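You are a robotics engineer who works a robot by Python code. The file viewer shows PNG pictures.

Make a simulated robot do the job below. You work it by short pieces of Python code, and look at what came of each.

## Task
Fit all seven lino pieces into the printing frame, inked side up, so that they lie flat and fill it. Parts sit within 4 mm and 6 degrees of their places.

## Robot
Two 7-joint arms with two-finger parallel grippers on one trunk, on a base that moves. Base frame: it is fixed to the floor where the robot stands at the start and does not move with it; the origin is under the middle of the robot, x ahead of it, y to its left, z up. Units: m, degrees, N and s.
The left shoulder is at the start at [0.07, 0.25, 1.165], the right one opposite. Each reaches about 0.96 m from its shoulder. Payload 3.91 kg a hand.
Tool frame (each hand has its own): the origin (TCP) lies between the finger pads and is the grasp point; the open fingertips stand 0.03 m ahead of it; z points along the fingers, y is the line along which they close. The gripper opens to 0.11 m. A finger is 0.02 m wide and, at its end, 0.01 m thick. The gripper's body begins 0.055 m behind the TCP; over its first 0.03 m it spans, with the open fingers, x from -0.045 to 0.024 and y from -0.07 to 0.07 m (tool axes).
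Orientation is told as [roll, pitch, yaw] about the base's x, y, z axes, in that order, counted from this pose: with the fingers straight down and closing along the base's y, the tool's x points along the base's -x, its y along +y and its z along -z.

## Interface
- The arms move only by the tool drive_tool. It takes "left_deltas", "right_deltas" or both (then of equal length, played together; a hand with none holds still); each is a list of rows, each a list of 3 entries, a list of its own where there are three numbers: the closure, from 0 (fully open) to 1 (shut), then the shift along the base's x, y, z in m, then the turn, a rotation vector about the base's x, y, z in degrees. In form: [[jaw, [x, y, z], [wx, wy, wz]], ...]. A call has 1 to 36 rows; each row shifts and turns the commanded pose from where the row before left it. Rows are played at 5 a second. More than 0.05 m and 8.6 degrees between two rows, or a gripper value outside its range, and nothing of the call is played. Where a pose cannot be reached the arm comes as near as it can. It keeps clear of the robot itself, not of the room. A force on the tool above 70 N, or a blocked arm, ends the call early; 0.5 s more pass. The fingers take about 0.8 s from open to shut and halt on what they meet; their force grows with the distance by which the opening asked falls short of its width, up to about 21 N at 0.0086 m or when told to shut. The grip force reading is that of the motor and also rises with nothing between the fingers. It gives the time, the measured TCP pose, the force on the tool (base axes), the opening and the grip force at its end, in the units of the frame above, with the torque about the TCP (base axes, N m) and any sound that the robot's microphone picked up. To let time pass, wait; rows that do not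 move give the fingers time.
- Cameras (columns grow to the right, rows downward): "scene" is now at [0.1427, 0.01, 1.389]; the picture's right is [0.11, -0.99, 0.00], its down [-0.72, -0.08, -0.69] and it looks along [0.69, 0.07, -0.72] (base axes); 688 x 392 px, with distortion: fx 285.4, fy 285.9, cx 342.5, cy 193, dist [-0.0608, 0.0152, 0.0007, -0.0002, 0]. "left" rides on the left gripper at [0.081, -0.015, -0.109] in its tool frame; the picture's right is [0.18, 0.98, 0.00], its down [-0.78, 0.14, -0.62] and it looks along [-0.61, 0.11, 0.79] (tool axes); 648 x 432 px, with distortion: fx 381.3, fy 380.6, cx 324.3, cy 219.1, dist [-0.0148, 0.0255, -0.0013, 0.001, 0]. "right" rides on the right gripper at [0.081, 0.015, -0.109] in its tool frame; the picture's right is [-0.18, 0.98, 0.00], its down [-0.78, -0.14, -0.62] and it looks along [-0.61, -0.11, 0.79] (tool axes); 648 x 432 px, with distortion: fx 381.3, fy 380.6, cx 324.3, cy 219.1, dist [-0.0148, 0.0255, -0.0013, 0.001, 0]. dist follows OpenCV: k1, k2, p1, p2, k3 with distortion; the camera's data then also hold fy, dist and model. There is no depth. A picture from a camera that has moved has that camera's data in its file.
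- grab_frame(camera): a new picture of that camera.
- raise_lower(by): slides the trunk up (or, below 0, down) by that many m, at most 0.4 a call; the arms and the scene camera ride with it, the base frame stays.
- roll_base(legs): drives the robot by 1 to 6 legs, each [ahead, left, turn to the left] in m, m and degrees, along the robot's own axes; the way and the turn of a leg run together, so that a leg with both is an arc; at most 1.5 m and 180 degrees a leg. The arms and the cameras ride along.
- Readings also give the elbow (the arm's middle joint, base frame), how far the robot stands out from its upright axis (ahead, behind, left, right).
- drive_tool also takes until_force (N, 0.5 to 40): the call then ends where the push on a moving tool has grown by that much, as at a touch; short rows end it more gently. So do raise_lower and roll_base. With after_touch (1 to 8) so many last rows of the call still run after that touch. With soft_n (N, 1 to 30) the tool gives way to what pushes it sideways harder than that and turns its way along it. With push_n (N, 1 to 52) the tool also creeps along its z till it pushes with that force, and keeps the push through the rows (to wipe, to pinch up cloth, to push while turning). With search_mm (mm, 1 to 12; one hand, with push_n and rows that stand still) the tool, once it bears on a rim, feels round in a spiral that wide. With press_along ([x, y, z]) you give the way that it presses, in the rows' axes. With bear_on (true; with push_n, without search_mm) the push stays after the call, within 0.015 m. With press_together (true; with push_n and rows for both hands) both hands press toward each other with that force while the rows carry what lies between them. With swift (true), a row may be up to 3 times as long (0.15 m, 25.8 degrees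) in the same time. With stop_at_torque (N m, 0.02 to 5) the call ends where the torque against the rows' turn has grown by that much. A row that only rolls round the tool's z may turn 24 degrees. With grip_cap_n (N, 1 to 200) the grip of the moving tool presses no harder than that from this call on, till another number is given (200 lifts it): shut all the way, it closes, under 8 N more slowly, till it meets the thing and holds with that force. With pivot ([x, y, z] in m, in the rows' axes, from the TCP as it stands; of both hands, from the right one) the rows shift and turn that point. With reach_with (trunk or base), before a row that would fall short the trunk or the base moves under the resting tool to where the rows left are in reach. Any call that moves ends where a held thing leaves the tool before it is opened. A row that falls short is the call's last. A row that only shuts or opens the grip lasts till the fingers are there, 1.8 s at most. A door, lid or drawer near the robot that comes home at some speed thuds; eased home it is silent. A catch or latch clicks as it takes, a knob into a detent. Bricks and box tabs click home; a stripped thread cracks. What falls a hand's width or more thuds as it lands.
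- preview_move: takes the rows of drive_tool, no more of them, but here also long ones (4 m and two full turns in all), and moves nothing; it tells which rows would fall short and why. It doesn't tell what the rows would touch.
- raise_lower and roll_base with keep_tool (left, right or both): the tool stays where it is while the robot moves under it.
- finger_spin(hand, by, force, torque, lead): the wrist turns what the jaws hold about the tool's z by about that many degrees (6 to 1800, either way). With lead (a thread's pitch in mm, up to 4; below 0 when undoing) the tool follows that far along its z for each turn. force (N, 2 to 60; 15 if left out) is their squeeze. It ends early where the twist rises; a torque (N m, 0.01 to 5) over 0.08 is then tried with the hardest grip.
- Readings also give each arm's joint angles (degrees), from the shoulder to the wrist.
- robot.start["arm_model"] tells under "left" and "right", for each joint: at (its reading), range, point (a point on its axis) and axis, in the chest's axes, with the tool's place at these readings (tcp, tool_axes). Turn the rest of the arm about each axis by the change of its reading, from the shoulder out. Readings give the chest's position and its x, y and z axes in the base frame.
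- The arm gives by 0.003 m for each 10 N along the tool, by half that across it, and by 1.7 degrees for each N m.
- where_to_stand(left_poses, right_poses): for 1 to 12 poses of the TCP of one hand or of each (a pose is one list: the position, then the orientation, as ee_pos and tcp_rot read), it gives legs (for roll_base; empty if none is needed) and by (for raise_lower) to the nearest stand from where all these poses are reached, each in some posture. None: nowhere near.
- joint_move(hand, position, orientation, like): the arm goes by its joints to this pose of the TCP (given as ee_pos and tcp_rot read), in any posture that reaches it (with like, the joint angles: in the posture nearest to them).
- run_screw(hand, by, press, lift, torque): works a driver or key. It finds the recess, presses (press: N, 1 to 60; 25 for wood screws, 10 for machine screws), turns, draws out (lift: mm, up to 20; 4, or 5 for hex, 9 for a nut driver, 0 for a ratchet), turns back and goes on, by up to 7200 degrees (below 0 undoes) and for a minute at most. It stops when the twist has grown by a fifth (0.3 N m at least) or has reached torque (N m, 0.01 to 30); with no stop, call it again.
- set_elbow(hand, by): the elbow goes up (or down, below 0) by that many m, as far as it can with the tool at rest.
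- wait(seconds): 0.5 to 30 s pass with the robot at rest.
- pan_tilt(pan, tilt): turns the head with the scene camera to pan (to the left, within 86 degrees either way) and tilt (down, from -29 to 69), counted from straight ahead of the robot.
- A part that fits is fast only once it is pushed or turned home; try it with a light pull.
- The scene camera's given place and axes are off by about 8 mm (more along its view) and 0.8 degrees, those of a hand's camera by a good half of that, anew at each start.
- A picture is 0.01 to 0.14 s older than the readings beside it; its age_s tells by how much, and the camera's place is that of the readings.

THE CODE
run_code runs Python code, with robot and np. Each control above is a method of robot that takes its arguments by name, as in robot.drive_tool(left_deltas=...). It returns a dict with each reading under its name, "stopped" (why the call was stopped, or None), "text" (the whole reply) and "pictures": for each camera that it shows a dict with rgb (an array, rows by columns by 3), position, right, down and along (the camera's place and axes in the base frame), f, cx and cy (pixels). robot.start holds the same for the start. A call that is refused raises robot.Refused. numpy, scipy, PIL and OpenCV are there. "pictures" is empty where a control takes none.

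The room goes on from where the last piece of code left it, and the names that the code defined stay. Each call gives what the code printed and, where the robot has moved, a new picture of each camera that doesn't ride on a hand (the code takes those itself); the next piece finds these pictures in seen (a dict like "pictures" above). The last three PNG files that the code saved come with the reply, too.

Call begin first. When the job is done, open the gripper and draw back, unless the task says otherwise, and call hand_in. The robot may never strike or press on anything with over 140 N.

Request:
begin()

```text
The code runs in /workdir/runs/start0.
clock: 0.0
left_ee_pos: [0.5941, 0.2619, 1.1243]
left_tcp_rot: [0.0, 0.0, -0.1]
left_ft_force: [-0.6, 0.4, 1.1]
left_ft_torque: [-0.01, 0.03, 0.0]
left_width: 0.1099
left_gripper_force: 0.0
left_joint angles: [88.2, 44.3, -64.4, 96.7, -88.5, 114.3, -127.6]
left_elbow: [0.3698, 0.5176, 1.164]
right_ee_pos: [0.404, -0.1258, 1.1861]
right_tcp_rot: [0.0, 0.1, 0.1]
right_ft_force: [0.2, -0.1, 0.4]
right_ft_torque: [0.0, 0.01, -0.04]
right_width: 0.1101
right_gripper_force: 0.1
right_joint angles: [96.6, 33.9, -59.7, 121.6, -65.9, 115.1, -85.4]
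right_elbow: [0.4065, -0.4593, 1.2155]
trunk travel left (down, up): [-0.6, 0.34]
robot x, y, heading: [-0.0009, 0.0014, 0.1]
stands out: [0.652, 0.29, 0.602, 0.54]
chest position: [0.0034, 0.0016, 1.1648]
chest axes: [[1.0, 0.0, -0.004], [0.0, 1.0, -0.0004], [0.004, 0.0004, 1.0]]
head pan, tilt: [6.2, 46.1]
at 0 s; pictures: scene
```

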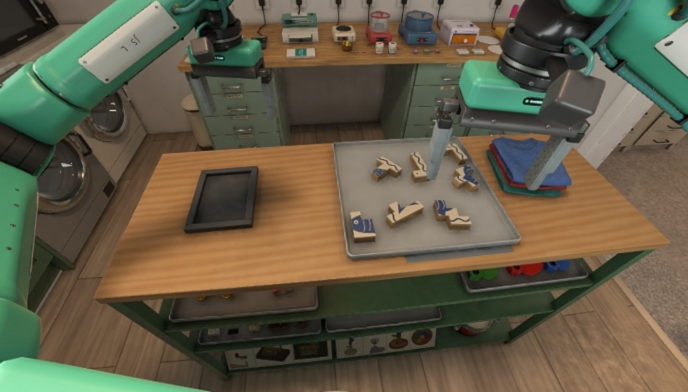

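```python
import numpy as np, cv2
from PIL import Image
print(robot.start.keys())
for k,v in robot.start.items():
    if k not in ('pictures',): print(k, str(v)[:1500])
p=robot.start['pictures']['scene']
print({k:v for k,v in p.items() if k!='rgb'})
def save(p,name,s=1):
    im=Image.fromarray(p['rgb'] if isinstance(p,dict) else p)
    if s!=1: im=im.resize((int(im.width*s),int(im.height*s)),Image.LANCZOS)
    im.save(name)
save(p,'s.png',2)
for c in ['left','right']:
    r=robot.grab_frame(camera=c)
    print(r.keys())
    q=r['pictures'][c]
    print({k:v for k,v in q.items() if k!='rgb'})
    save(q,c+'.png',2)
```

```text
dict_keys(['stopped', 'text', 'clock', 'left_ee_pos', 'left_tcp_rot', 'left_ft_force', 'left_ft_torque', 'left_width', 'left_gripper_force', 'left_joint angles', 'left_elbow', 'right_ee_pos', 'right_tcp_rot', 'right_ft_force', 'right_ft_torque', 'right_width', 'right_gripper_force', 'right_joint angles', 'right_elbow', 'trunk travel left (down, up)', 'robot x, y, heading', 'stands out', 'chest position', 'chest axes', 'head pan, tilt', 'pictures', 'arm_model'])
stopped None
text clock: 0.0
left_ee_pos: [0.5941, 0.2619, 1.1243]
left_tcp_rot: [0.0, 0.0, -0.1]
left_ft_force: [-0.6, 0.4, 1.1]
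left_ft_torque: [-0.01, 0.03, 0.0]
left_width: 0.1099
left_gripper_force: 0.0
left_joint angles: [88.2, 44.3, -64.4, 96.7, -88.5, 114.3, -127.6]
left_elbow: [0.3698, 0.5176, 1.164]
right_ee_pos: [0.404, -0.1258, 1.1861]
right_tcp_rot: [0.0, 0.1, 0.1]
right_ft_force: [0.2, -0.1, 0.4]
right_ft_torque: [0.0, 0.01, -0.04]
right_width: 0.1101
right_gripper_force: 0.1
right_joint angles: [96.6, 33.9, -59.7, 121.6, -65.9, 115.1, -85.4]
right_elbow: [0.4065, -0.4593, 1.2155]
trunk travel left (down, up): [-0.6, 0.34]
robot x, y, heading: [-0.0009, 0.0014, 0.1]
stands out: [0.652, 0.29, 0.602, 0.54]
chest position: [0.0034, 0.0016, 1.1648]
chest axes: [[1.0, 0.0, -0.004], [0.0, 1.0, -0.0004], [0.004, 0.0004, 1.0]]
head pan, tilt: [6.2, 46.1]
clock 0.0
left_ee_pos [0.5941, 0.2619, 1.1243]
left_tcp_rot [0.0, 0.0, -0.1]
left_ft_force [-0.6, 0.4, 1.1]
left_ft_torque [-0.01, 0.03, 0.0]
left_width 0.1099
left_gripper_force 0.0
left_joint angles [88.2, 44.3, -64.4, 96.7, -88.5, 114.3, -127.6]
left_elbow [0.3698, 0.5176, 1.164]
right_ee_pos [0.404, -0.1258, 1.1861]
right_tcp_rot [0.0, 0.1, 0.1]
right_ft_force [0.2, -0.1, 0.4]
right_ft_torque [0.0, 0.01, -0.04]
right_width 0.1101
right_gripper_force 0.1
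right_joint angles [96.6, 33.9, -59.7, 121.6, -65.9, 115.1, -85.4]
right_elbow [0.4065, -0.4593, 1.2155]
trunk travel left (down, up) [-0.6, 0.34]
robot x, y, heading [-0.0009, 0.0014, 0.1]
stands out [0.652, 0.29, 0.602, 0.54]
chest position [0.0034, 0.0016, 1.1648]
chest axes [[1.0, 0.0, -0.004], [0.0, 1.0, -0.0004], [0.004, 0.0004, 1.0]]
head pan, tilt [6.2, 46.1]
arm_model {'left': {'at': [88.21, 44.31, -64.36, 96.74, -88.5, 114.27, -127.57], 'range': [[-66.0, 170.0], [-23.0, 147.0], [-147.0, 147.0], [2.0, 144.0], [-164.0, 164.0], [-115.0, 115.0], [-172.0, 172.0]], 'point': [[0.0654, 0.1739, 0.0007], [0.0654, 0.2495, 0.0007], [0.1512, 0.3333, -0.0016], [0.3643, 0.516, 0.0013], [0.4455, 0.4428, 0.051], [0.5846, 0.261, 0.1553], [0.585, 0.261, 0.1003]], 'axis': [[0.0, -1.0, -0.0004], [0.0273, -0.0004, 0.9996], [-0.7153, -0.6985, 0.0192], [0.2776, -0.3093, -0.9096], [-0.553, 0.7228, -0.4145], [0.7926, 0.6097, 0.0058], [-0.0069, -0.0006, 1.0]], 'slides': [False, False, False, False, False, False, False], 'tcp': [0.586, 0.2611, -0.0347], 'tool_axes': [[-1.0, -0.0001, -0.0069], [-0.0001, 1.0, 0.0006], [0.0069, 0.0006, -1.0]]}, 'right': {'at': [96.61, 33.94, -59.71, 121.6, -65.86, 115.1, -85.45], 'range': [[-66.0, 170.0], [-23.0, 147.0], [-147.0, 147.0], [2.0, 144.0], [-164.0, 164.0], [-115.0, 115.0], [-172.0, 172.0]], 'point': [[0.0654, -0.1749, 0.0005], [0.0654, -0.2505, 0.0005], [0.1642, -0.3175, 0.0123], [0.4032, -0.4595, 0.0511], [0.4127, -0.3547, 0.1088], [0.3939, -0.1276, 0.2155], [0.3942, -0.1276, 0.1605]], 'axis': [[0.0, -1.0, -0.0004], [0.1191, 0.0004, -0.9929], [0.8237, -0.5584, 0.0986], [-0.3825, -0.4188, 0.8236], [-0.0751, 0.9025, 0.424], [-0.9968, -0.0797, -0.0069], [0.0069, 0.0004, -1.0]], 'slides': [False, False, False, False, False, False, False], 'tcp': [0.3952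, -0.1275, 0.0255], 'tool_axes': [[-1.0, -0.0004, -0.0069], [-0.0004, 1.0, 
{'position': array([0.1427, 0.01  , 1.389 ]), 'right': array([ 0.1075, -0.9942,  0.    ]), 'down': array([-0.7193, -0.0777, -0.6904]), 'along': array([ 0.6864,  0.0742, -0.7235]), 'f': 285.4, 'cx': 342.5, 'cy': 193.0, 'fy': 285.9, 'dist': array([-0.0608,  0.0152,  0.0007, -0.0002,  0.    ]), 'model': 'radial', 'age_s': 0.123}
dict_keys(['stopped', 'text', 'taken', 'pictures'])
{'position': array([0.514 , 0.2483, 1.2334]), 'right': array([-0.1787,  0.9839, -0.0016]), 'down': array([0.7765, 0.142 , 0.6138]), 'along': array([ 0.6042,  0.1084, -0.7895]), 'f': 381.3, 'cx': 324.3, 'cy': 219.1, 'fy': 380.6, 'dist': array([-0.0148,  0.0255, -0.0013,  0.001 ,  0.    ]), 'model': 'radial', 'age_s': 0.105}
dict_keys(['stopped', 'text', 'taken', 'pictures'])
{'position': array([ 0.3229, -0.1121,  1.2943]), 'right': array([ 1.779e-01,  9.841e-01, -1.000e-04]), 'down': array([ 0.7757, -0.1402,  0.6153]), 'along': array([ 0.6055, -0.1095, -0.7883]), 'f': 381.3, 'cx': 324.3, 'cy': 219.1, 'fy': 380.6, 'dist': array([-0.0148,  0.0255, -0.0013,  0.001 ,  0.    ]), 'model': 'radial', 'age_s': 0.121}
at 0 s; pictures: s.png, left.png, right.png
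```

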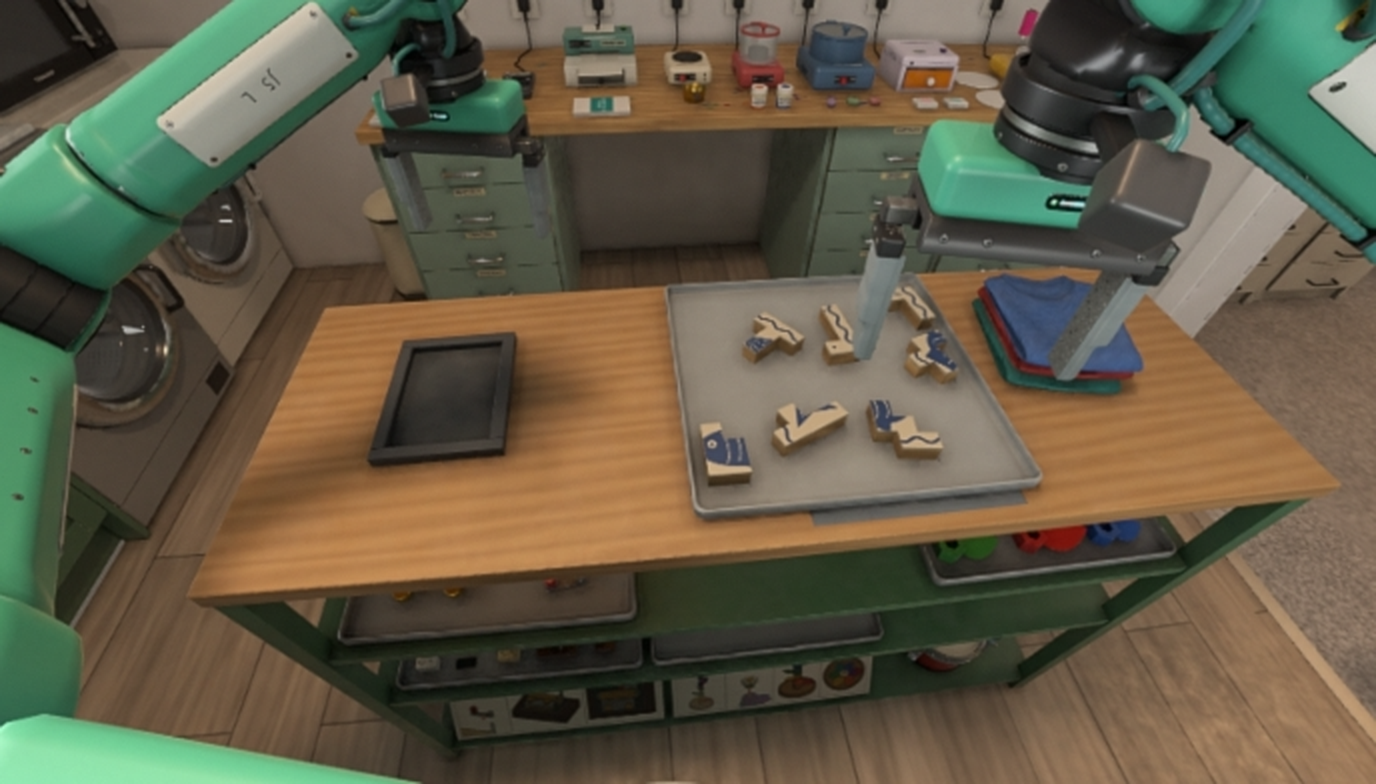

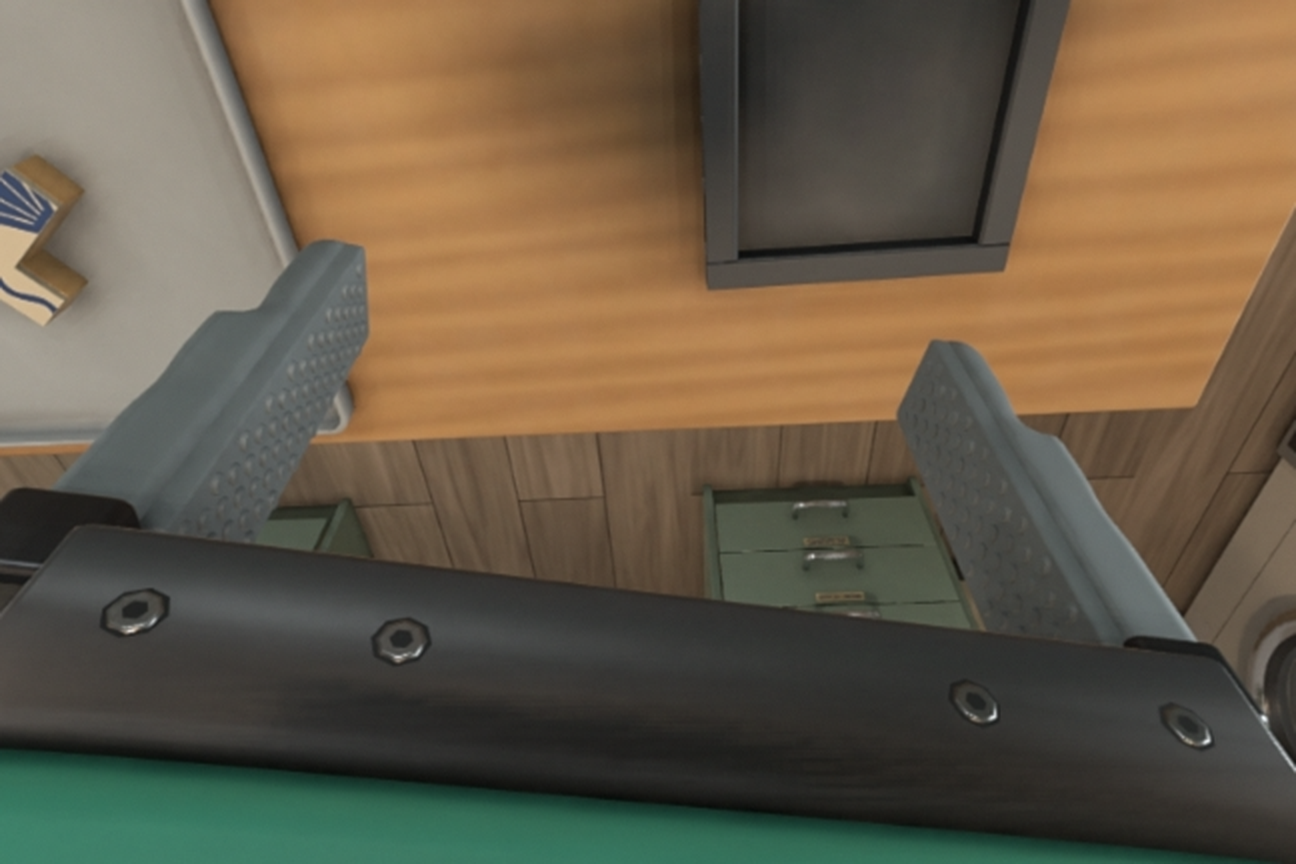

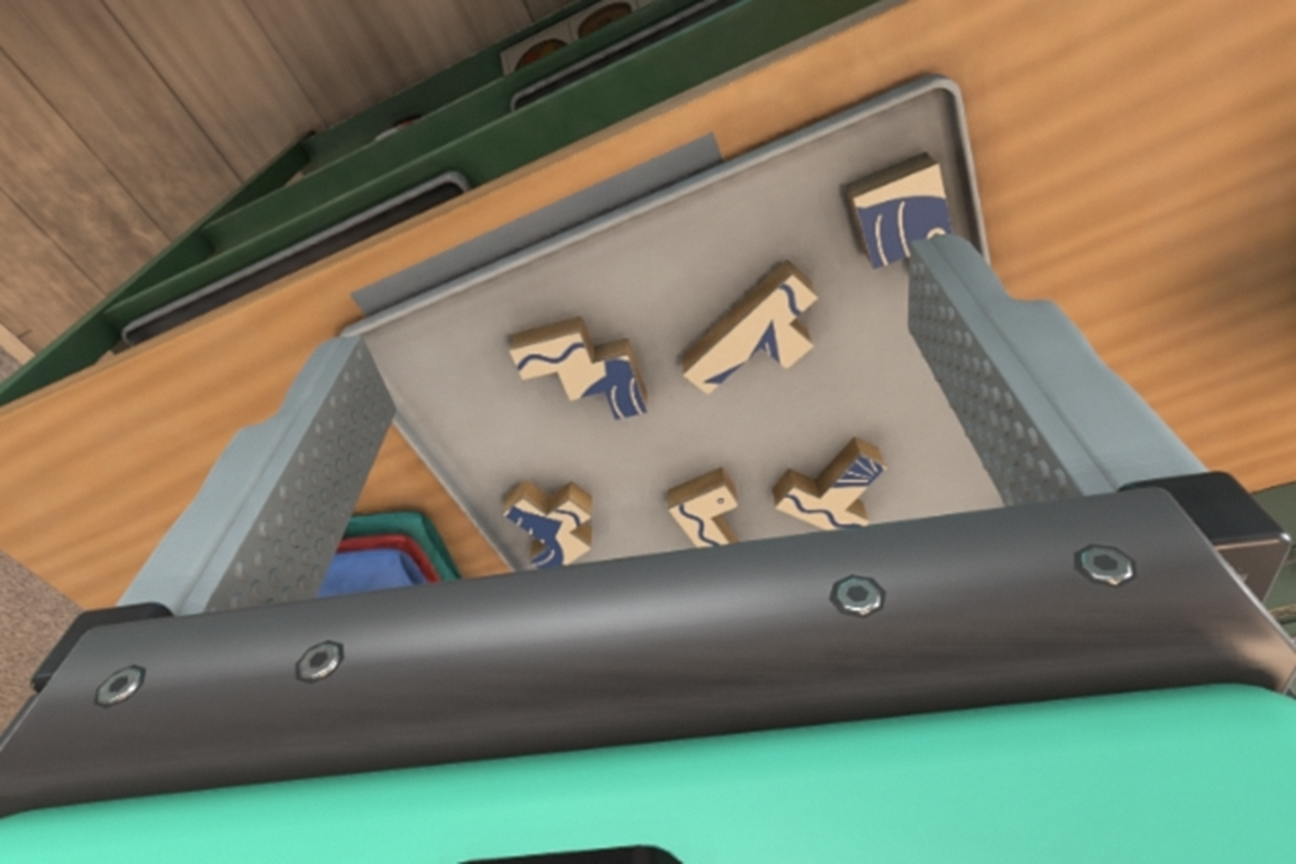

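```python
from scipy.spatial.transform import Rotation as Rot
import time, pickle
R0=np.diag([-1.,1,-1])
def Rtool(rpy): return Rot.from_euler('xyz',rpy,degrees=True).as_matrix()@R0
def Kof(p): return np.array([[p['f'],0,p['cx']],[0,p['fy'],p['cy']],[0,0,1.]])
def Rcam(p):
    M=np.array([p['right'],p['down'],p['along']]).T
    u,s,vt=np.linalg.svd(M); return u@vt
def ray(p,uv):
    uv=np.array(uv,float).reshape(-1,1,2)
    n=cv2.undistortPoints(uv,Kof(p),np.array(p['dist'])).reshape(-1,2)
    d=np.c_[n,np.ones(len(n))]@Rcam(p).T
    return d/np.linalg.norm(d,axis=1,keepdims=True)
def hit(p,uv,z):
    d=ray(p,uv); o=np.array(p['position'])
    return o+d*((z-o[2])/d[:,2])[:,None]
def proj(p,P):
    P=np.array(P,float).reshape(-1,3)
    c=(P-p['position'])@Rcam(p)
    x=c[:,0]/c[:,2]; y=c[:,1]/c[:,2]
    k1,k2,p1,p2,k3=p['dist']; r2=x*x+y*y
    f=1+k1*r2+k2*r2*r2+k3*r2**3
    xd=x*f+2*p1*x*y+p2*(r2+2*x*x); yd=y*f+p1*(r2+2*y*y)+2*p2*x*y
    return np.c_[p['f']*xd+p['cx'],p['fy']*yd+p['cy']]
def tri(obs):
    A=np.zeros((3,3));b=np.zeros(3)
    for p,uv in obs:
        d=ray(p,uv)[0];M=np.eye(3)-np.outer(d,d);A+=M;b+=M@p['position']
    X=np.linalg.solve(A,b)
    return X,[np.round(proj(p,X)[0]-uv,1) for p,uv in obs]
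def ortho(p,z,x0,x1,y0,y1,res=0.0005):
    # picture: up=+x, left=+y
    xs=np.arange(x1,x0,-res);ys=np.arange(y1,y0,-res)
    X,Y=np.meshgrid(xs,ys,indexing='ij')
    uv=proj(p,np.c_[X.ravel(),Y.ravel(),np.full(X.size,z)]).astype(np.float32)
    return cv2.remap(p['rgb'],uv[:,0].reshape(X.shape),uv[:,1].reshape(X.shape),cv2.INTER_CUBIC)
def grab(c): return robot.grab_frame(camera=c)['pictures'][c]
S0=robot.start['pictures']['scene'];L0=grab('left');R0p=grab('right')
h=lambda u,v:((u+.5)/2-.5,(v+.5)/2-.5)
print('frame far right',tri([(S0,h(516,333)),(L0,h(708,289))]))
print('frame far left',tri([(S0,h(405,340)),(L0,h(1004,270))]))
print('table far left',tri([(S0,h(326,308)),(L0,h(1196,406))]))
print('mat',tri([(S0,h(814,525)),(R0p,h(713,133))]))
print('mat2',tri([(S0,h(1027,502)),(R0p,h(352,292))]))
print('P',tri([(S0,h(708,476)),(R0p,h(939,164))]))
```

```text
frame far right (array([0.68236269, 0.30100999, 0.89238457]), [array([-2.6,  1.1]), array([-6.8,  3. ])])
frame far left (array([0.63543202, 0.4265758 , 0.91469234]), [array([-2.3, -0.2]), array([-6.7,  0.3])])
table far left (array([0.68643526, 0.56084645, 0.91558668]), [array([-0.5, -0.2]), array([-1.3, -0.3])])
mat (array([ 0.4560128 , -0.09520503,  0.86047932]), [array([2.2, 1.9]), array([4.7, 2.6])])
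mat2 (array([ 0.50704352, -0.32815682,  0.86507723]), [array([2.5, 0.6]), array([4.1, 0.3])])
P (array([0.4862879 , 0.01976483, 0.88663797]), [array([1.7, 2.3]), array([4.3, 3.6])])
at 0 s; pictures: none, as the robot has not moved
```

```python
ST=dict(robot.start)
def upd(r):
    for k,v in r.items():
        if k not in('pictures',): ST[k]=v
    return r
def pose(hd): return np.array(ST[hd+'_ee_pos'],float),Rtool(ST[hd+'_tcp_rot'])
JAW={'left':0.0,'right':0.0}
def rows_to(hd,pos,R,jaw=None,step=0.04,astep=7.0,frm=None,nmin=1):
    p0,Ra=pose(hd) if frm is None else frm
    if jaw is None: jaw=JAW[hd]
    d=np.array(pos)-p0; w=Rot.from_matrix(R@Ra.T).as_rotvec(degrees=True)
    n=max(nmin,int(np.ceil(np.linalg.norm(d)/step)),int(np.ceil(np.linalg.norm(w)/astep)))
    return [[float(jaw),(d/n).tolist(),(w/n).tolist()] for _ in range(n)]
def drive(hd,rows,**kw):
    r=None
    for i in range(0,len(rows),36):
        r=upd(robot.drive_tool(**{hd+'_deltas':rows[i:i+36]},**kw))
        JAW[hd]=rows[min(len(rows),i+36)-1][0]
        if r['stopped']: print('STOPPED',r['stopped']); break
    return r
def show(hd): print(hd,np.round(ST[hd+'_ee_pos'],4),ST[hd+'_tcp_rot'],'F',ST[hd+'_ft_force'],'w',ST[hd+'_width'],'g',ST[hd+'_gripper_force'],'q',ST[hd+'_joint angles'],'t',ST['clock'])
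def prev(hd,pos,R):
    r=robot.preview_move(**{hd+'_deltas':rows_to(hd,pos,R,step=0.05,astep=8.5)[:36]}); return r['text']
for pos,rpy in [([0.55,-0.12,1.10],[0,0,0]),([0.62,-0.12,1.10],[0,25,0]),([0.7,-0.3,0.92],[0,0,0])]:
    print(prev('right',pos,Rtool(rpy)))
for pos,rpy in [([0.55,0.37,1.05],[0,0,0]),([0.56,0.37,1.05],[0,30,0]),([0.75,-0.3,0.92],[0,0,0])]:
    print(prev('left',pos,Rtool(rpy)))
print(Rtool([0,30,0])[:,2])
for uv in [(362,225),(405,210),(452,213),(385,166),(419,165),(467,175),(456,152),(224,197)]:
    print(np.round(hit(S0,uv,0.885),3))
```

```text
every row is in reach
every row is in reach
every row is in reach
every row is in reach
every row is in reach
left hand would fall short: row 11, 12, 13 (row 11: joint 2 at its end (1 is at the shoulder); short by 0.05 m and 0.0 degrees; no clear posture reaches the last pose from here; it does with the base 0.141 m ahead and -0.141 to the left; with reach_with the robot looks for a place from which the rows are in reach)
[-0.5        0.        -0.8660254]
[[0.529 0.008 0.885]]
[[ 0.582 -0.088  0.885]]
[[ 0.585 -0.196  0.885]]
[[ 0.733 -0.041  0.885]]
[[ 0.747 -0.133  0.885]]
[[ 0.721 -0.257  0.885]]
[[ 0.817 -0.244  0.885]]
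[[0.577 0.347 0.885]]
at 0 s; pictures: scene
```

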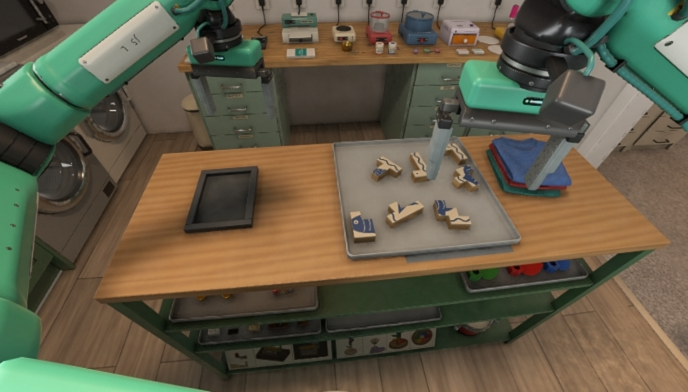

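```python
def go(hd,pos,R,jaw=None,fix=0,**kw):
    if not isinstance(R,np.ndarray) or np.shape(R)!=(3,3): R=Rtool(R)
    st={k:kw.pop(k) for k in ('step','astep','nmin') if k in kw}
    r=drive(hd,rows_to(hd,pos,R,jaw,**st),**kw)
    for i in range(fix):
        p,Rm=pose(hd)
        if np.linalg.norm(p-pos)>0.0004 or Rot.from_matrix(R@Rm.T).magnitude()>np.radians(.2):
            r=drive(hd,rows_to(hd,pos,R,jaw))
    return r
VIEWS=[]
def snap(hd,name=None,s=2):
    p=grab(hd); p=dict(p); p['hd']=hd; p['tcp'],p['Rt']=pose(hd); p['w']=ST[hd+'_width']; VIEWS.append(p)
    if name: save(p,name,s)
    return p
go('right',[0.62,-0.13,1.15],[0,30,0]); show('right')
go('left',[0.56,0.35,1.05],[0,30,0]); show('left')
a=snap('right','right.png'); b=snap('left','left.png')
print(a['position'],a['along'],b['position'],b['along'])
```

```text
right [ 0.6191 -0.1302  1.1513] [0.2, 30.0, 0.1] F [-0.9, 0.1, 0.2] w 0.1101 g 0.0 q [109.4, 20.8, -101.2, 66.2, -49.6, 114.2, -130.4] t 1.9
left [0.5588 0.3485 1.0504] [0.0, 30.2, 0.0] F [0.0, 0.2, -0.2] w 0.1099 g 0.0 q [98.1, 50.7, -94.9, 86.3, -66.3, 115.7, -139.9] t 4.0
[ 0.6034 -0.1153  1.285 ] [ 0.1329 -0.1096 -0.9851] [0.5437 0.3339 1.1845] [ 0.1256  0.1115 -0.9858]
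at 4 s; pictures: scene, right.png, left.png
```

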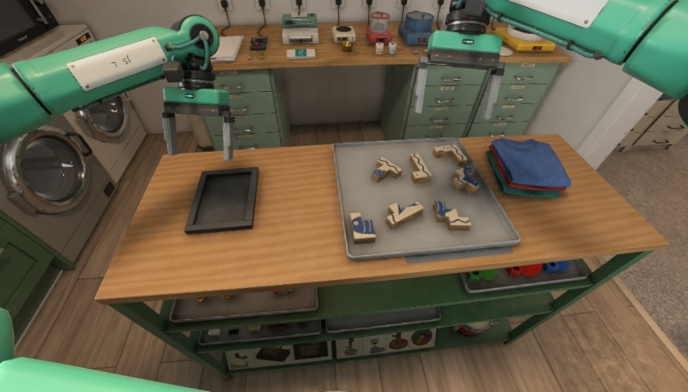

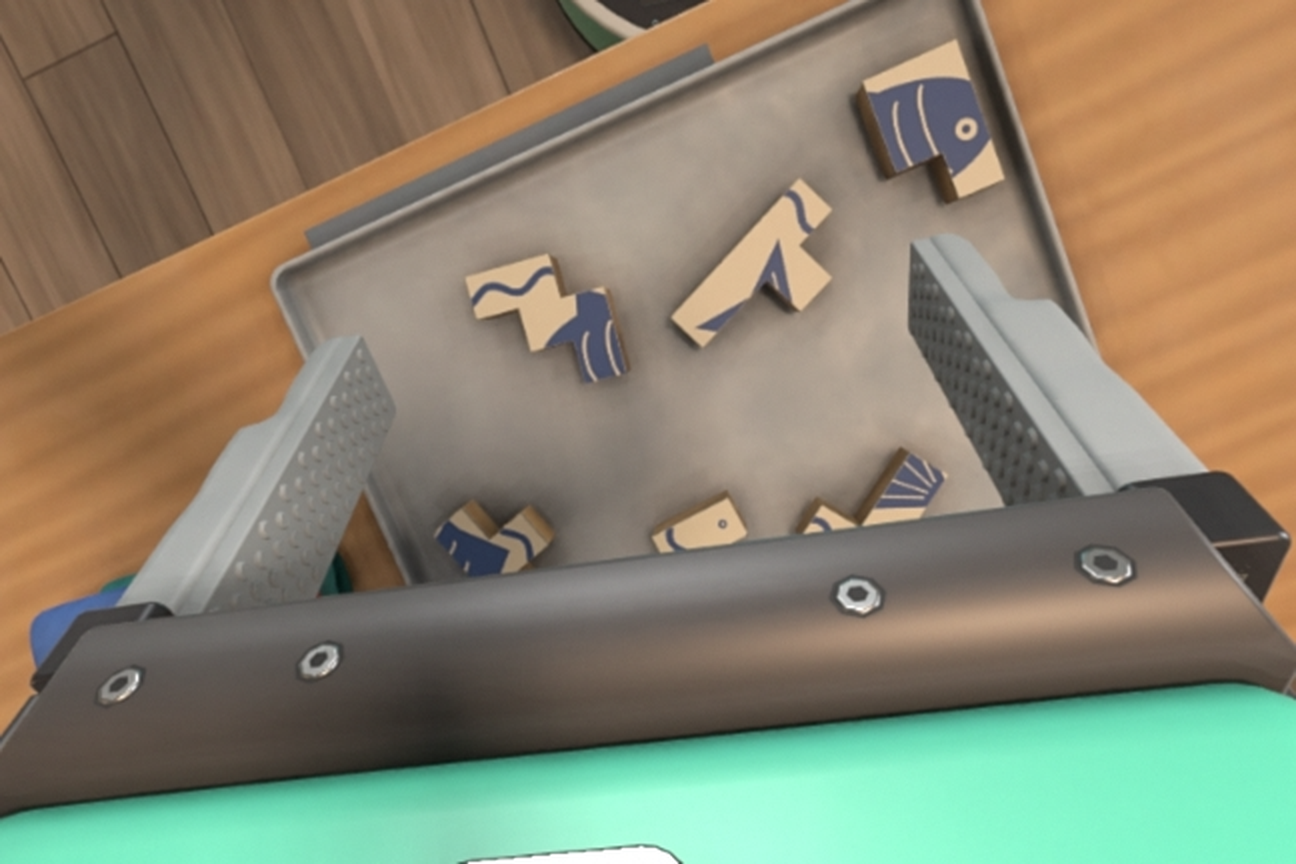

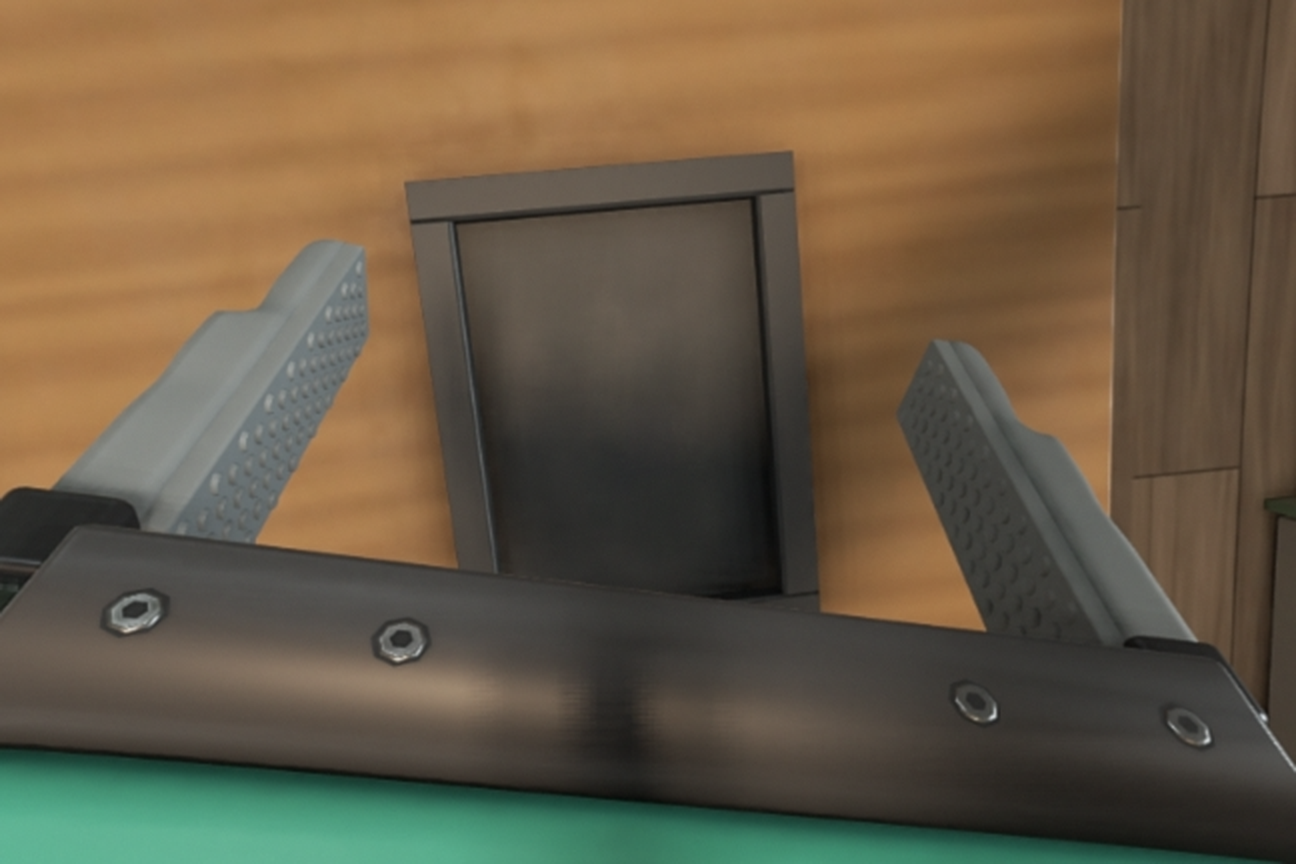

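```python
go('right',[0.77,-0.14,1.10],[0,25,0]); show('right')
go('left',[0.62,0.35,1.02],[0,25,0]); show('left')
a2=snap('right','right.png'); b2=snap('left','left.png')
o1=ortho(a,0.885,0.45,0.88,-0.35,0.1); o2=ortho(a2,0.885,0.45,0.88,-0.35,0.1)
save(np.hstack([o1,o2]),'o.png')
```

```text
right [ 0.7385 -0.1392  1.1114] [-0.1, 26.2, -0.2] F [0.9, 0.1, 1.3] w 0.1101 g 0.0 q [107.4, -2.4, -143.6, 20.7, -26.8, 115.4, -163.8] t 5.8
left [0.62   0.3515 1.0194] [0.1, 25.1, 0.0] F [0.2, 0.6, -0.1] w 0.1099 g 0.1 q [101.6, 44.4, -104.9, 75.6, -67.8, 107.2, -148.8] t 6.7
at 7 s; pictures: scene, right.png, left.png, o.png
```

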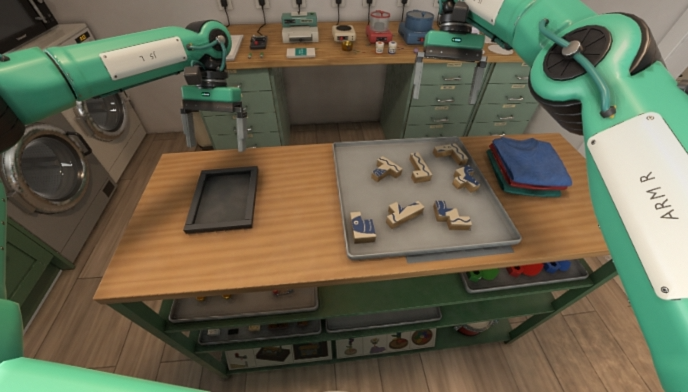

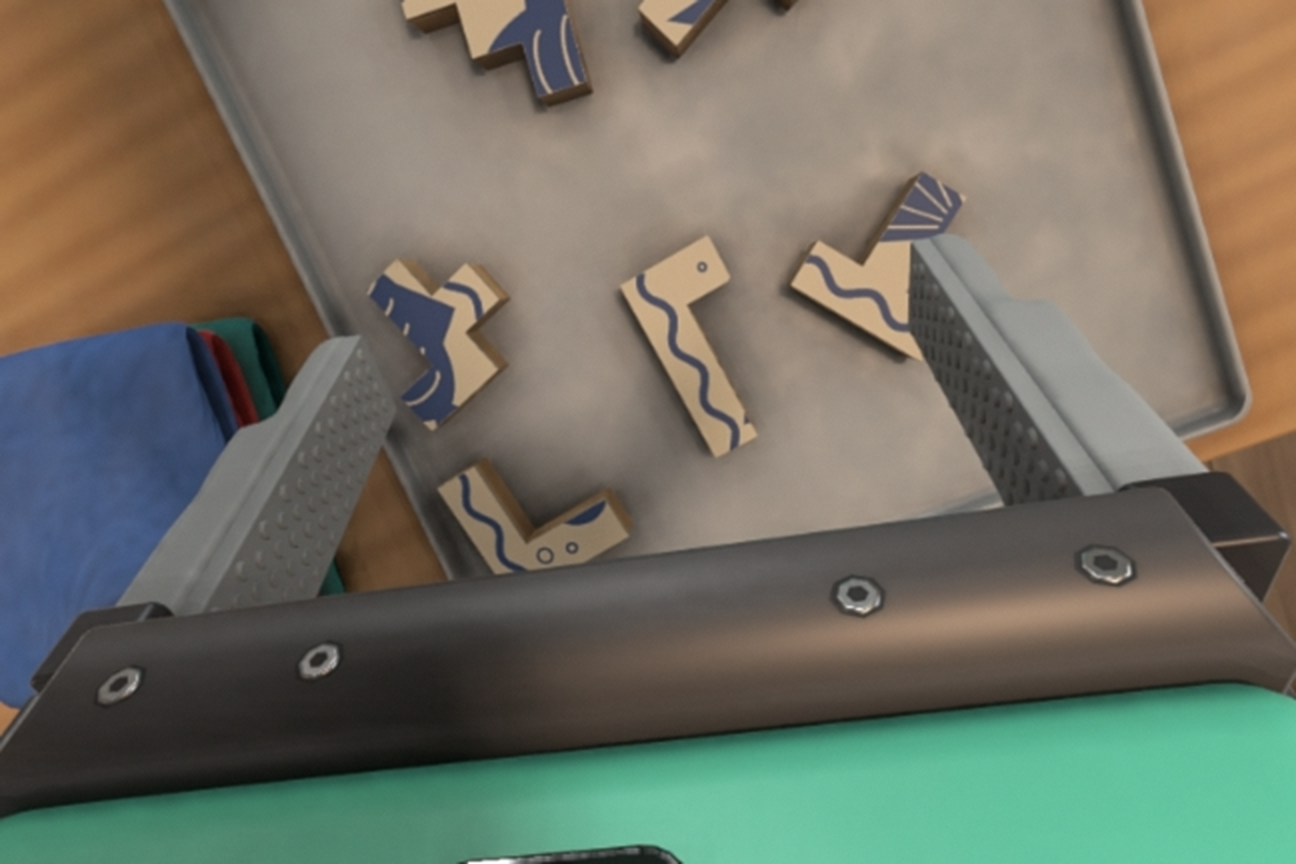

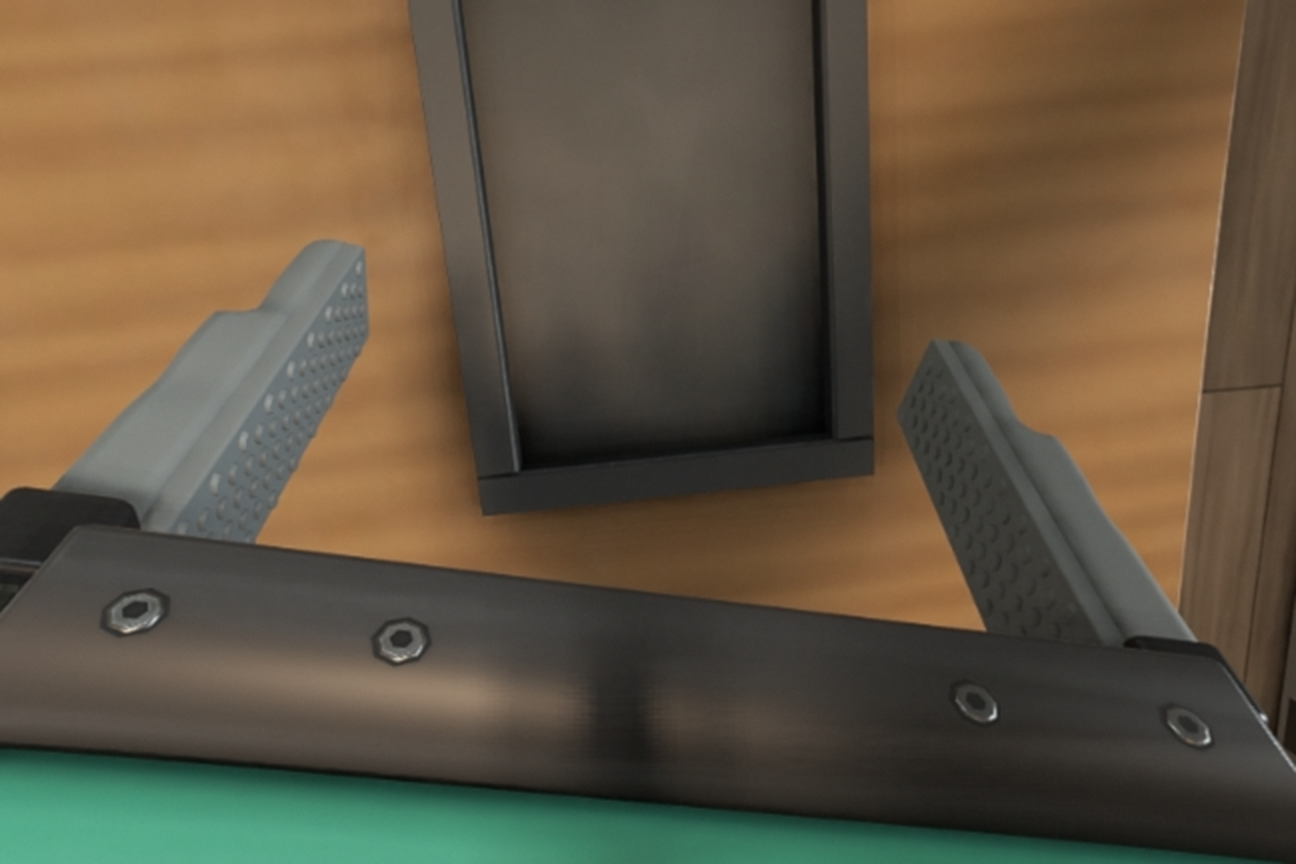

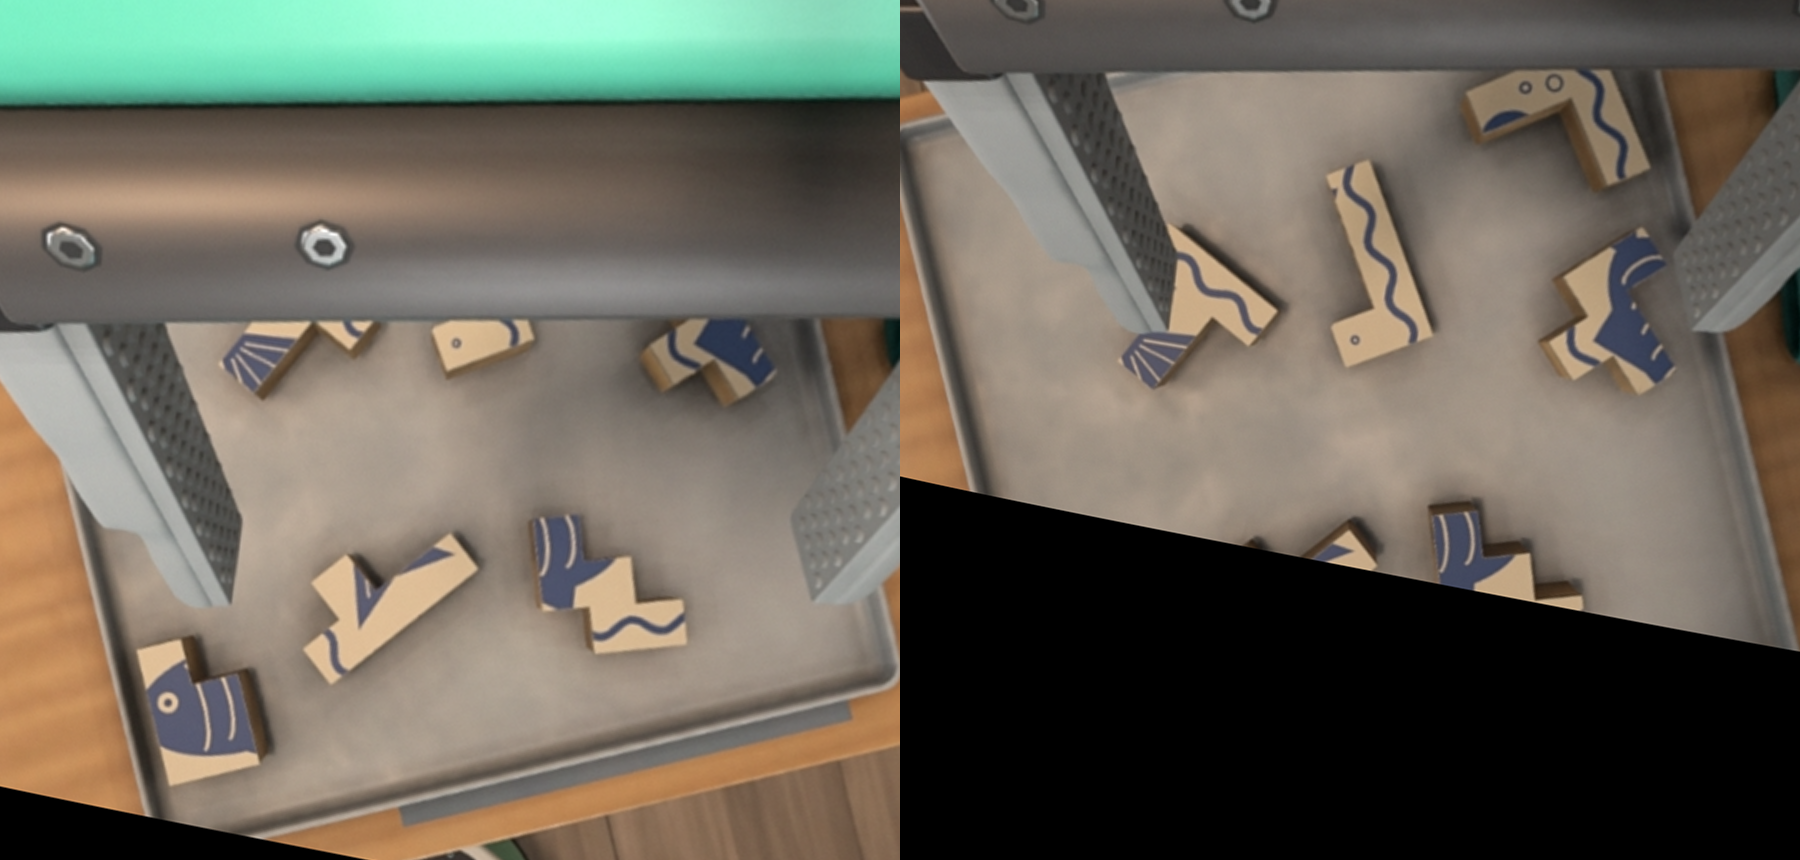

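```python
SH={'P':["X.","XX","XX"],'Y':[".X..","XXXX"],'W':["X..","XX.",".XX"],'L':[".X",".X",".X","XX"],'T':["XXX",".X.",".X."],'V':["XXX","..X","..X"],'F':[".XX","XX.",".X."]}
def cells(s): return [(r,c) for r,l in enumerate(s) for c,ch in enumerate(l) if ch=='X']
def norm(cs):
    r0=min(r for r,c in cs);c0=min(c for r,c in cs); return tuple(sorted((r-r0,c-c0) for r,c in cs))
def rots(cs):
    out=[]
    for k in range(4):
        out.append((k,norm(cs))); cs=[(-c,r) for r,c in cs]  # ccw on the page
    return out
sols=[]
def solve(g,left,pl,H=5,W=7):
    e=next(((r,c) for r in range(H) for c in range(W) if (r,c) not in g),None)
    if e is None: sols.append((dict(g),dict(pl))); return
    for n in left:
        for k,cs in rots(cells(SH[n])):
            dr,dc=e[0]-cs[0][0],e[1]-cs[0][1]
            q=[(r+dr,c+dc) for r,c in cs]
            if all(0<=r<H and 0<=c<W and (r,c) not in g for r,c in q):
                solve({**g,**{x:n for x in q}},[m for m in left if m!=n],{**pl,n:(k,q)})
solve({},list(SH),{})
for g,pl in sols:
    print('\n'.join(''.join(g[r,c] for c in range(7)) for r in range(5)),{n:v[0] for n,v in pl.items()},'\n')
for uv in [(96,299),(669,244),(163,154),(553,135)]: print(np.round(hit(S0,uv,0.865),3))
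r=robot.where_to_stand(right_poses=[[0.84,-0.25,0.91,0,0,0],[0.84,-0.25,1.0,0,0,0],[0.53,0.01,0.91,0,0,0],[0.67,0.42,0.98,0,0,0],[0.5,0.42,0.91,0,0,90],[0.5,0.3,0.91,0,0,-90]])
print(r['text'])
```

```text
YWWLLLL
YYWWPPL
YTFWPPV
YTFFFPV
TTTFVVV {'Y': 3, 'W': 2, 'L': 1, 'P': 2, 'T': 2, 'F': 1, 'V': 3} 

VVVFTTT
VPFFFTY
VPPWFTY
LPPWWYY
LLLLWWY {'V': 1, 'F': 3, 'T': 0, 'P': 0, 'Y': 1, 'W': 0, 'L': 3} 

[[0.307 0.508 0.865]]
[[ 0.561 -0.695  0.865]]
[[0.743 0.616 0.865]]
[[ 0.976 -0.595  0.865]]
legs: [[0.075, 0.075, 0.0], [0.0, 0.0, 30.0]]
by: 0.0
at 7 s; pictures: scene
```

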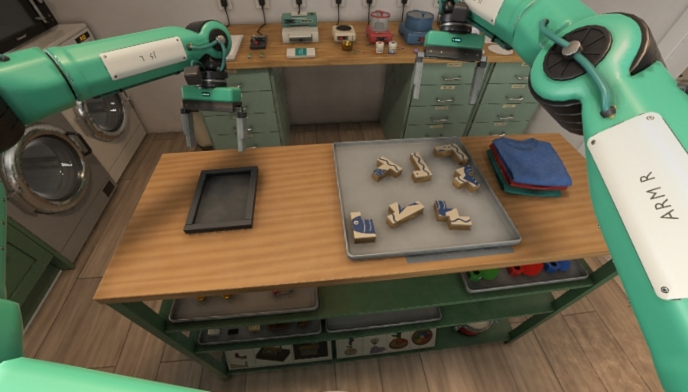

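```python
go('right',[0.58,-0.15,1.10],[0,10,0]); show('right')
r=upd(robot.pan_tilt(pan=70,tilt=50)); save(grab('scene'),'s1.png',1.5)
r=upd(robot.pan_tilt(pan=0,tilt=69)); save(grab('scene'),'s2.png',1.5)
r=upd(robot.pan_tilt(pan=0,tilt=50))
print(r['text'])
```

```text
right [ 0.5743 -0.1508  1.1012] [0.2, 9.9, 0.1] F [-0.3, -0.2, -0.3] w 0.1101 g 0.1 q [127.1, 28.4, -124.2, 93.9, -50.1, 81.7, -130.1] t 8.8
clock: 13.6
left_ee_pos: [0.6197, 0.3494, 1.0198]
left_tcp_rot: [0.1, 25.0, -0.1]
left_ft_force: [-0.2, 0.3, 0.1]
left_ft_torque: [0.0, -0.02, -0.04]
left_width: 0.1099
left_gripper_force: 0.0
left_joint angles: [101.7, 44.4, -104.8, 75.5, -67.8, 107.2, -148.8]
left_elbow: [0.3649, 0.5154, 1.2177]
right_ee_pos: [0.5742, -0.1508, 1.1011]
right_tcp_rot: [0.2, 9.9, 0.2]
right_ft_force: [-0.8, 0.0, -0.4]
right_ft_torque: [-0.02, 0.03, -0.04]
right_width: 0.1101
right_gripper_force: 0.0
right_joint angles: [127.1, 28.4, -124.2, 93.9, -50.1, 81.7, -130.1]
right_elbow: [0.3663, -0.4254, 1.3723]
trunk travel left (down, up): [-0.6, 0.34]
robot x, y, heading: [-0.0009, 0.0014, 0.1]
stands out: [0.765, 0.29, 0.595, 0.51]
chest position: [0.0051, 0.0004, 1.1624]
chest axes: [[1.0, 0.0, -0.0044], [0.0, 1.0, -0.0006], [0.0044, 0.0006, 1.0]]
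head pan, tilt: [0.1, 50.1]
at 14 s; pictures: scene, s1.png, s2.png
```

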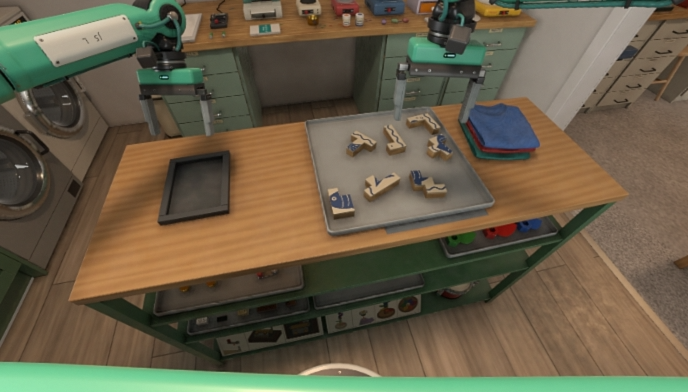

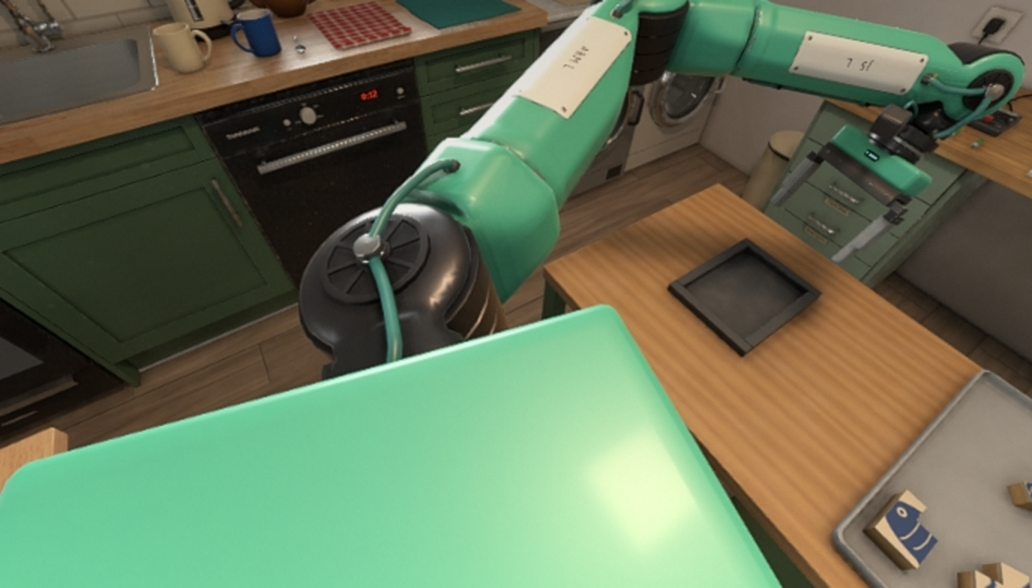

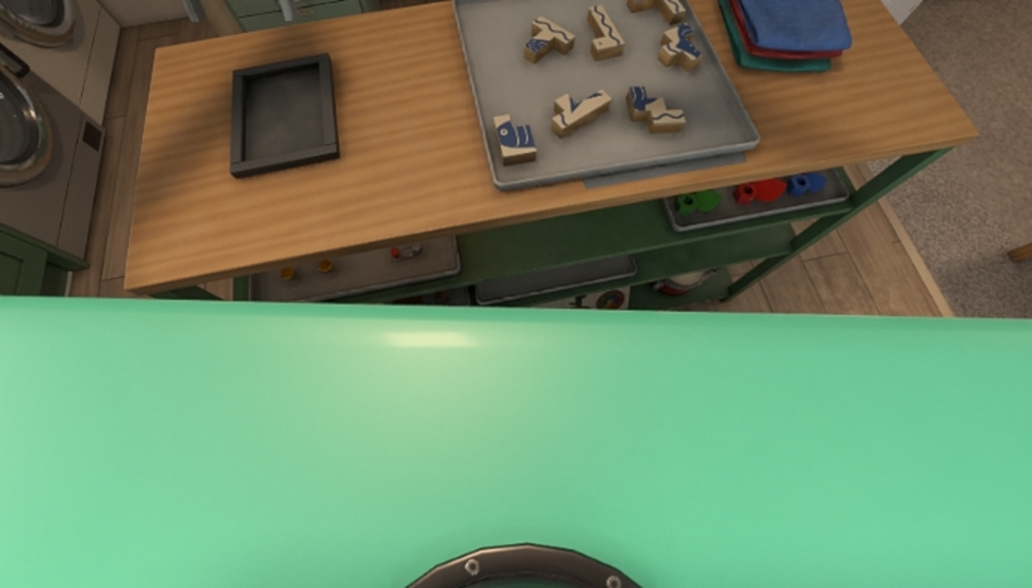

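```python
r=upd(robot.pan_tilt(pan=86,tilt=35)); s=grab('scene'); save(s,'s1.png',1.5)
r=upd(robot.pan_tilt(pan=70,tilt=50)); s2=grab('scene')
for z in (0.45,0.75,0.9): print(z,hit(s2,(44,287),z))
print(hit(s2,(140,238),0.0))
r=upd(robot.pan_tilt(pan=0,tilt=50)); s3=grab('scene')
print(hit(s3,(340,364),0.3),hit(s3,(340,364),0.2),hit(s3,(220,370),0.0),hit(s3,(483,302),0.0))
```

```text
0.45 [[-0.77964427  0.77313478  0.45      ]]
0.75 [[-0.50151374  0.54997405  0.75      ]]
0.9 [[-0.36244847  0.43839368  0.9       ]]
[[-0.73204878  1.25474574  0.        ]]
[[0.30017852 0.00804793 0.3       ]] [[0.31500094 0.00872703 0.2       ]] [[0.31702403 0.51908535 0.        ]] [[ 0.60202822 -0.68472926  0.        ]]
at 19 s; pictures: scene, s1.png
```

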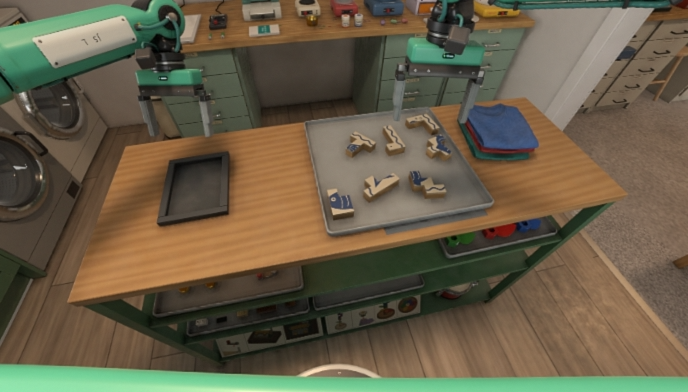

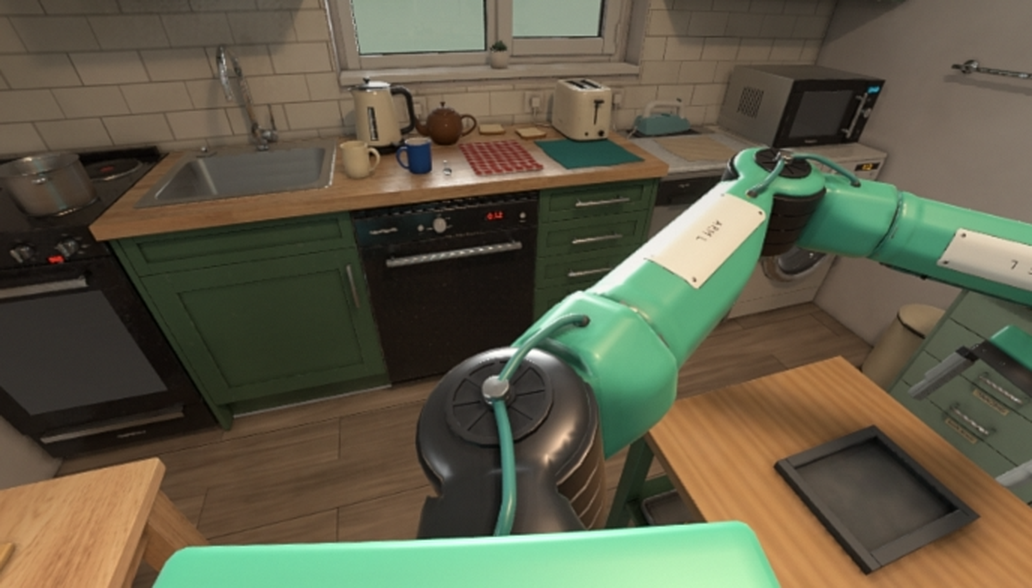

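```python
r=upd(robot.roll_base(legs=[[0,0,12],[0.055,0.14,0]]))
print(r['text'])
```

```text
clock: 20.9
left_ee_pos: [0.5578, 0.6154, 1.0233]
left_tcp_rot: [0.1, 24.8, 12.0]
left_ft_force: [0.1, -0.4, 0.9]
left_ft_torque: [0.01, 0.02, -0.01]
left_width: 0.1099
left_gripper_force: 0.0
left_joint angles: [101.8, 44.3, -104.8, 75.6, -67.7, 107.3, -148.7]
left_elbow: [0.2754, 0.7298, 1.2228]
right_ee_pos: [0.6188, 0.1151, 1.102]
right_tcp_rot: [0.3, 9.9, 12.0]
right_ft_force: [0.3, -0.5, -0.4]
right_ft_torque: [0.0, 0.02, -0.03]
right_width: 0.1101
right_gripper_force: 0.0
right_joint angles: [127.2, 28.6, -124.2, 94.0, -50.1, 81.7, -130.1]
right_elbow: [0.4697, -0.1912, 1.3734]
trunk travel left (down, up): [-0.599, 0.341]
robot x, y, heading: [0.0217, 0.1506, 11.9]
stands out: [0.763, 0.29, 0.592, 0.514]
chest position: [0.0293, 0.148, 1.1643]
chest axes: [[0.9782, 0.2077, -0.0034], [-0.2077, 0.9782, 0.0017], [0.0037, -0.0009, 1.0]]
head pan, tilt: [-0.1, 49.9]
at 21 s; pictures: scene
```

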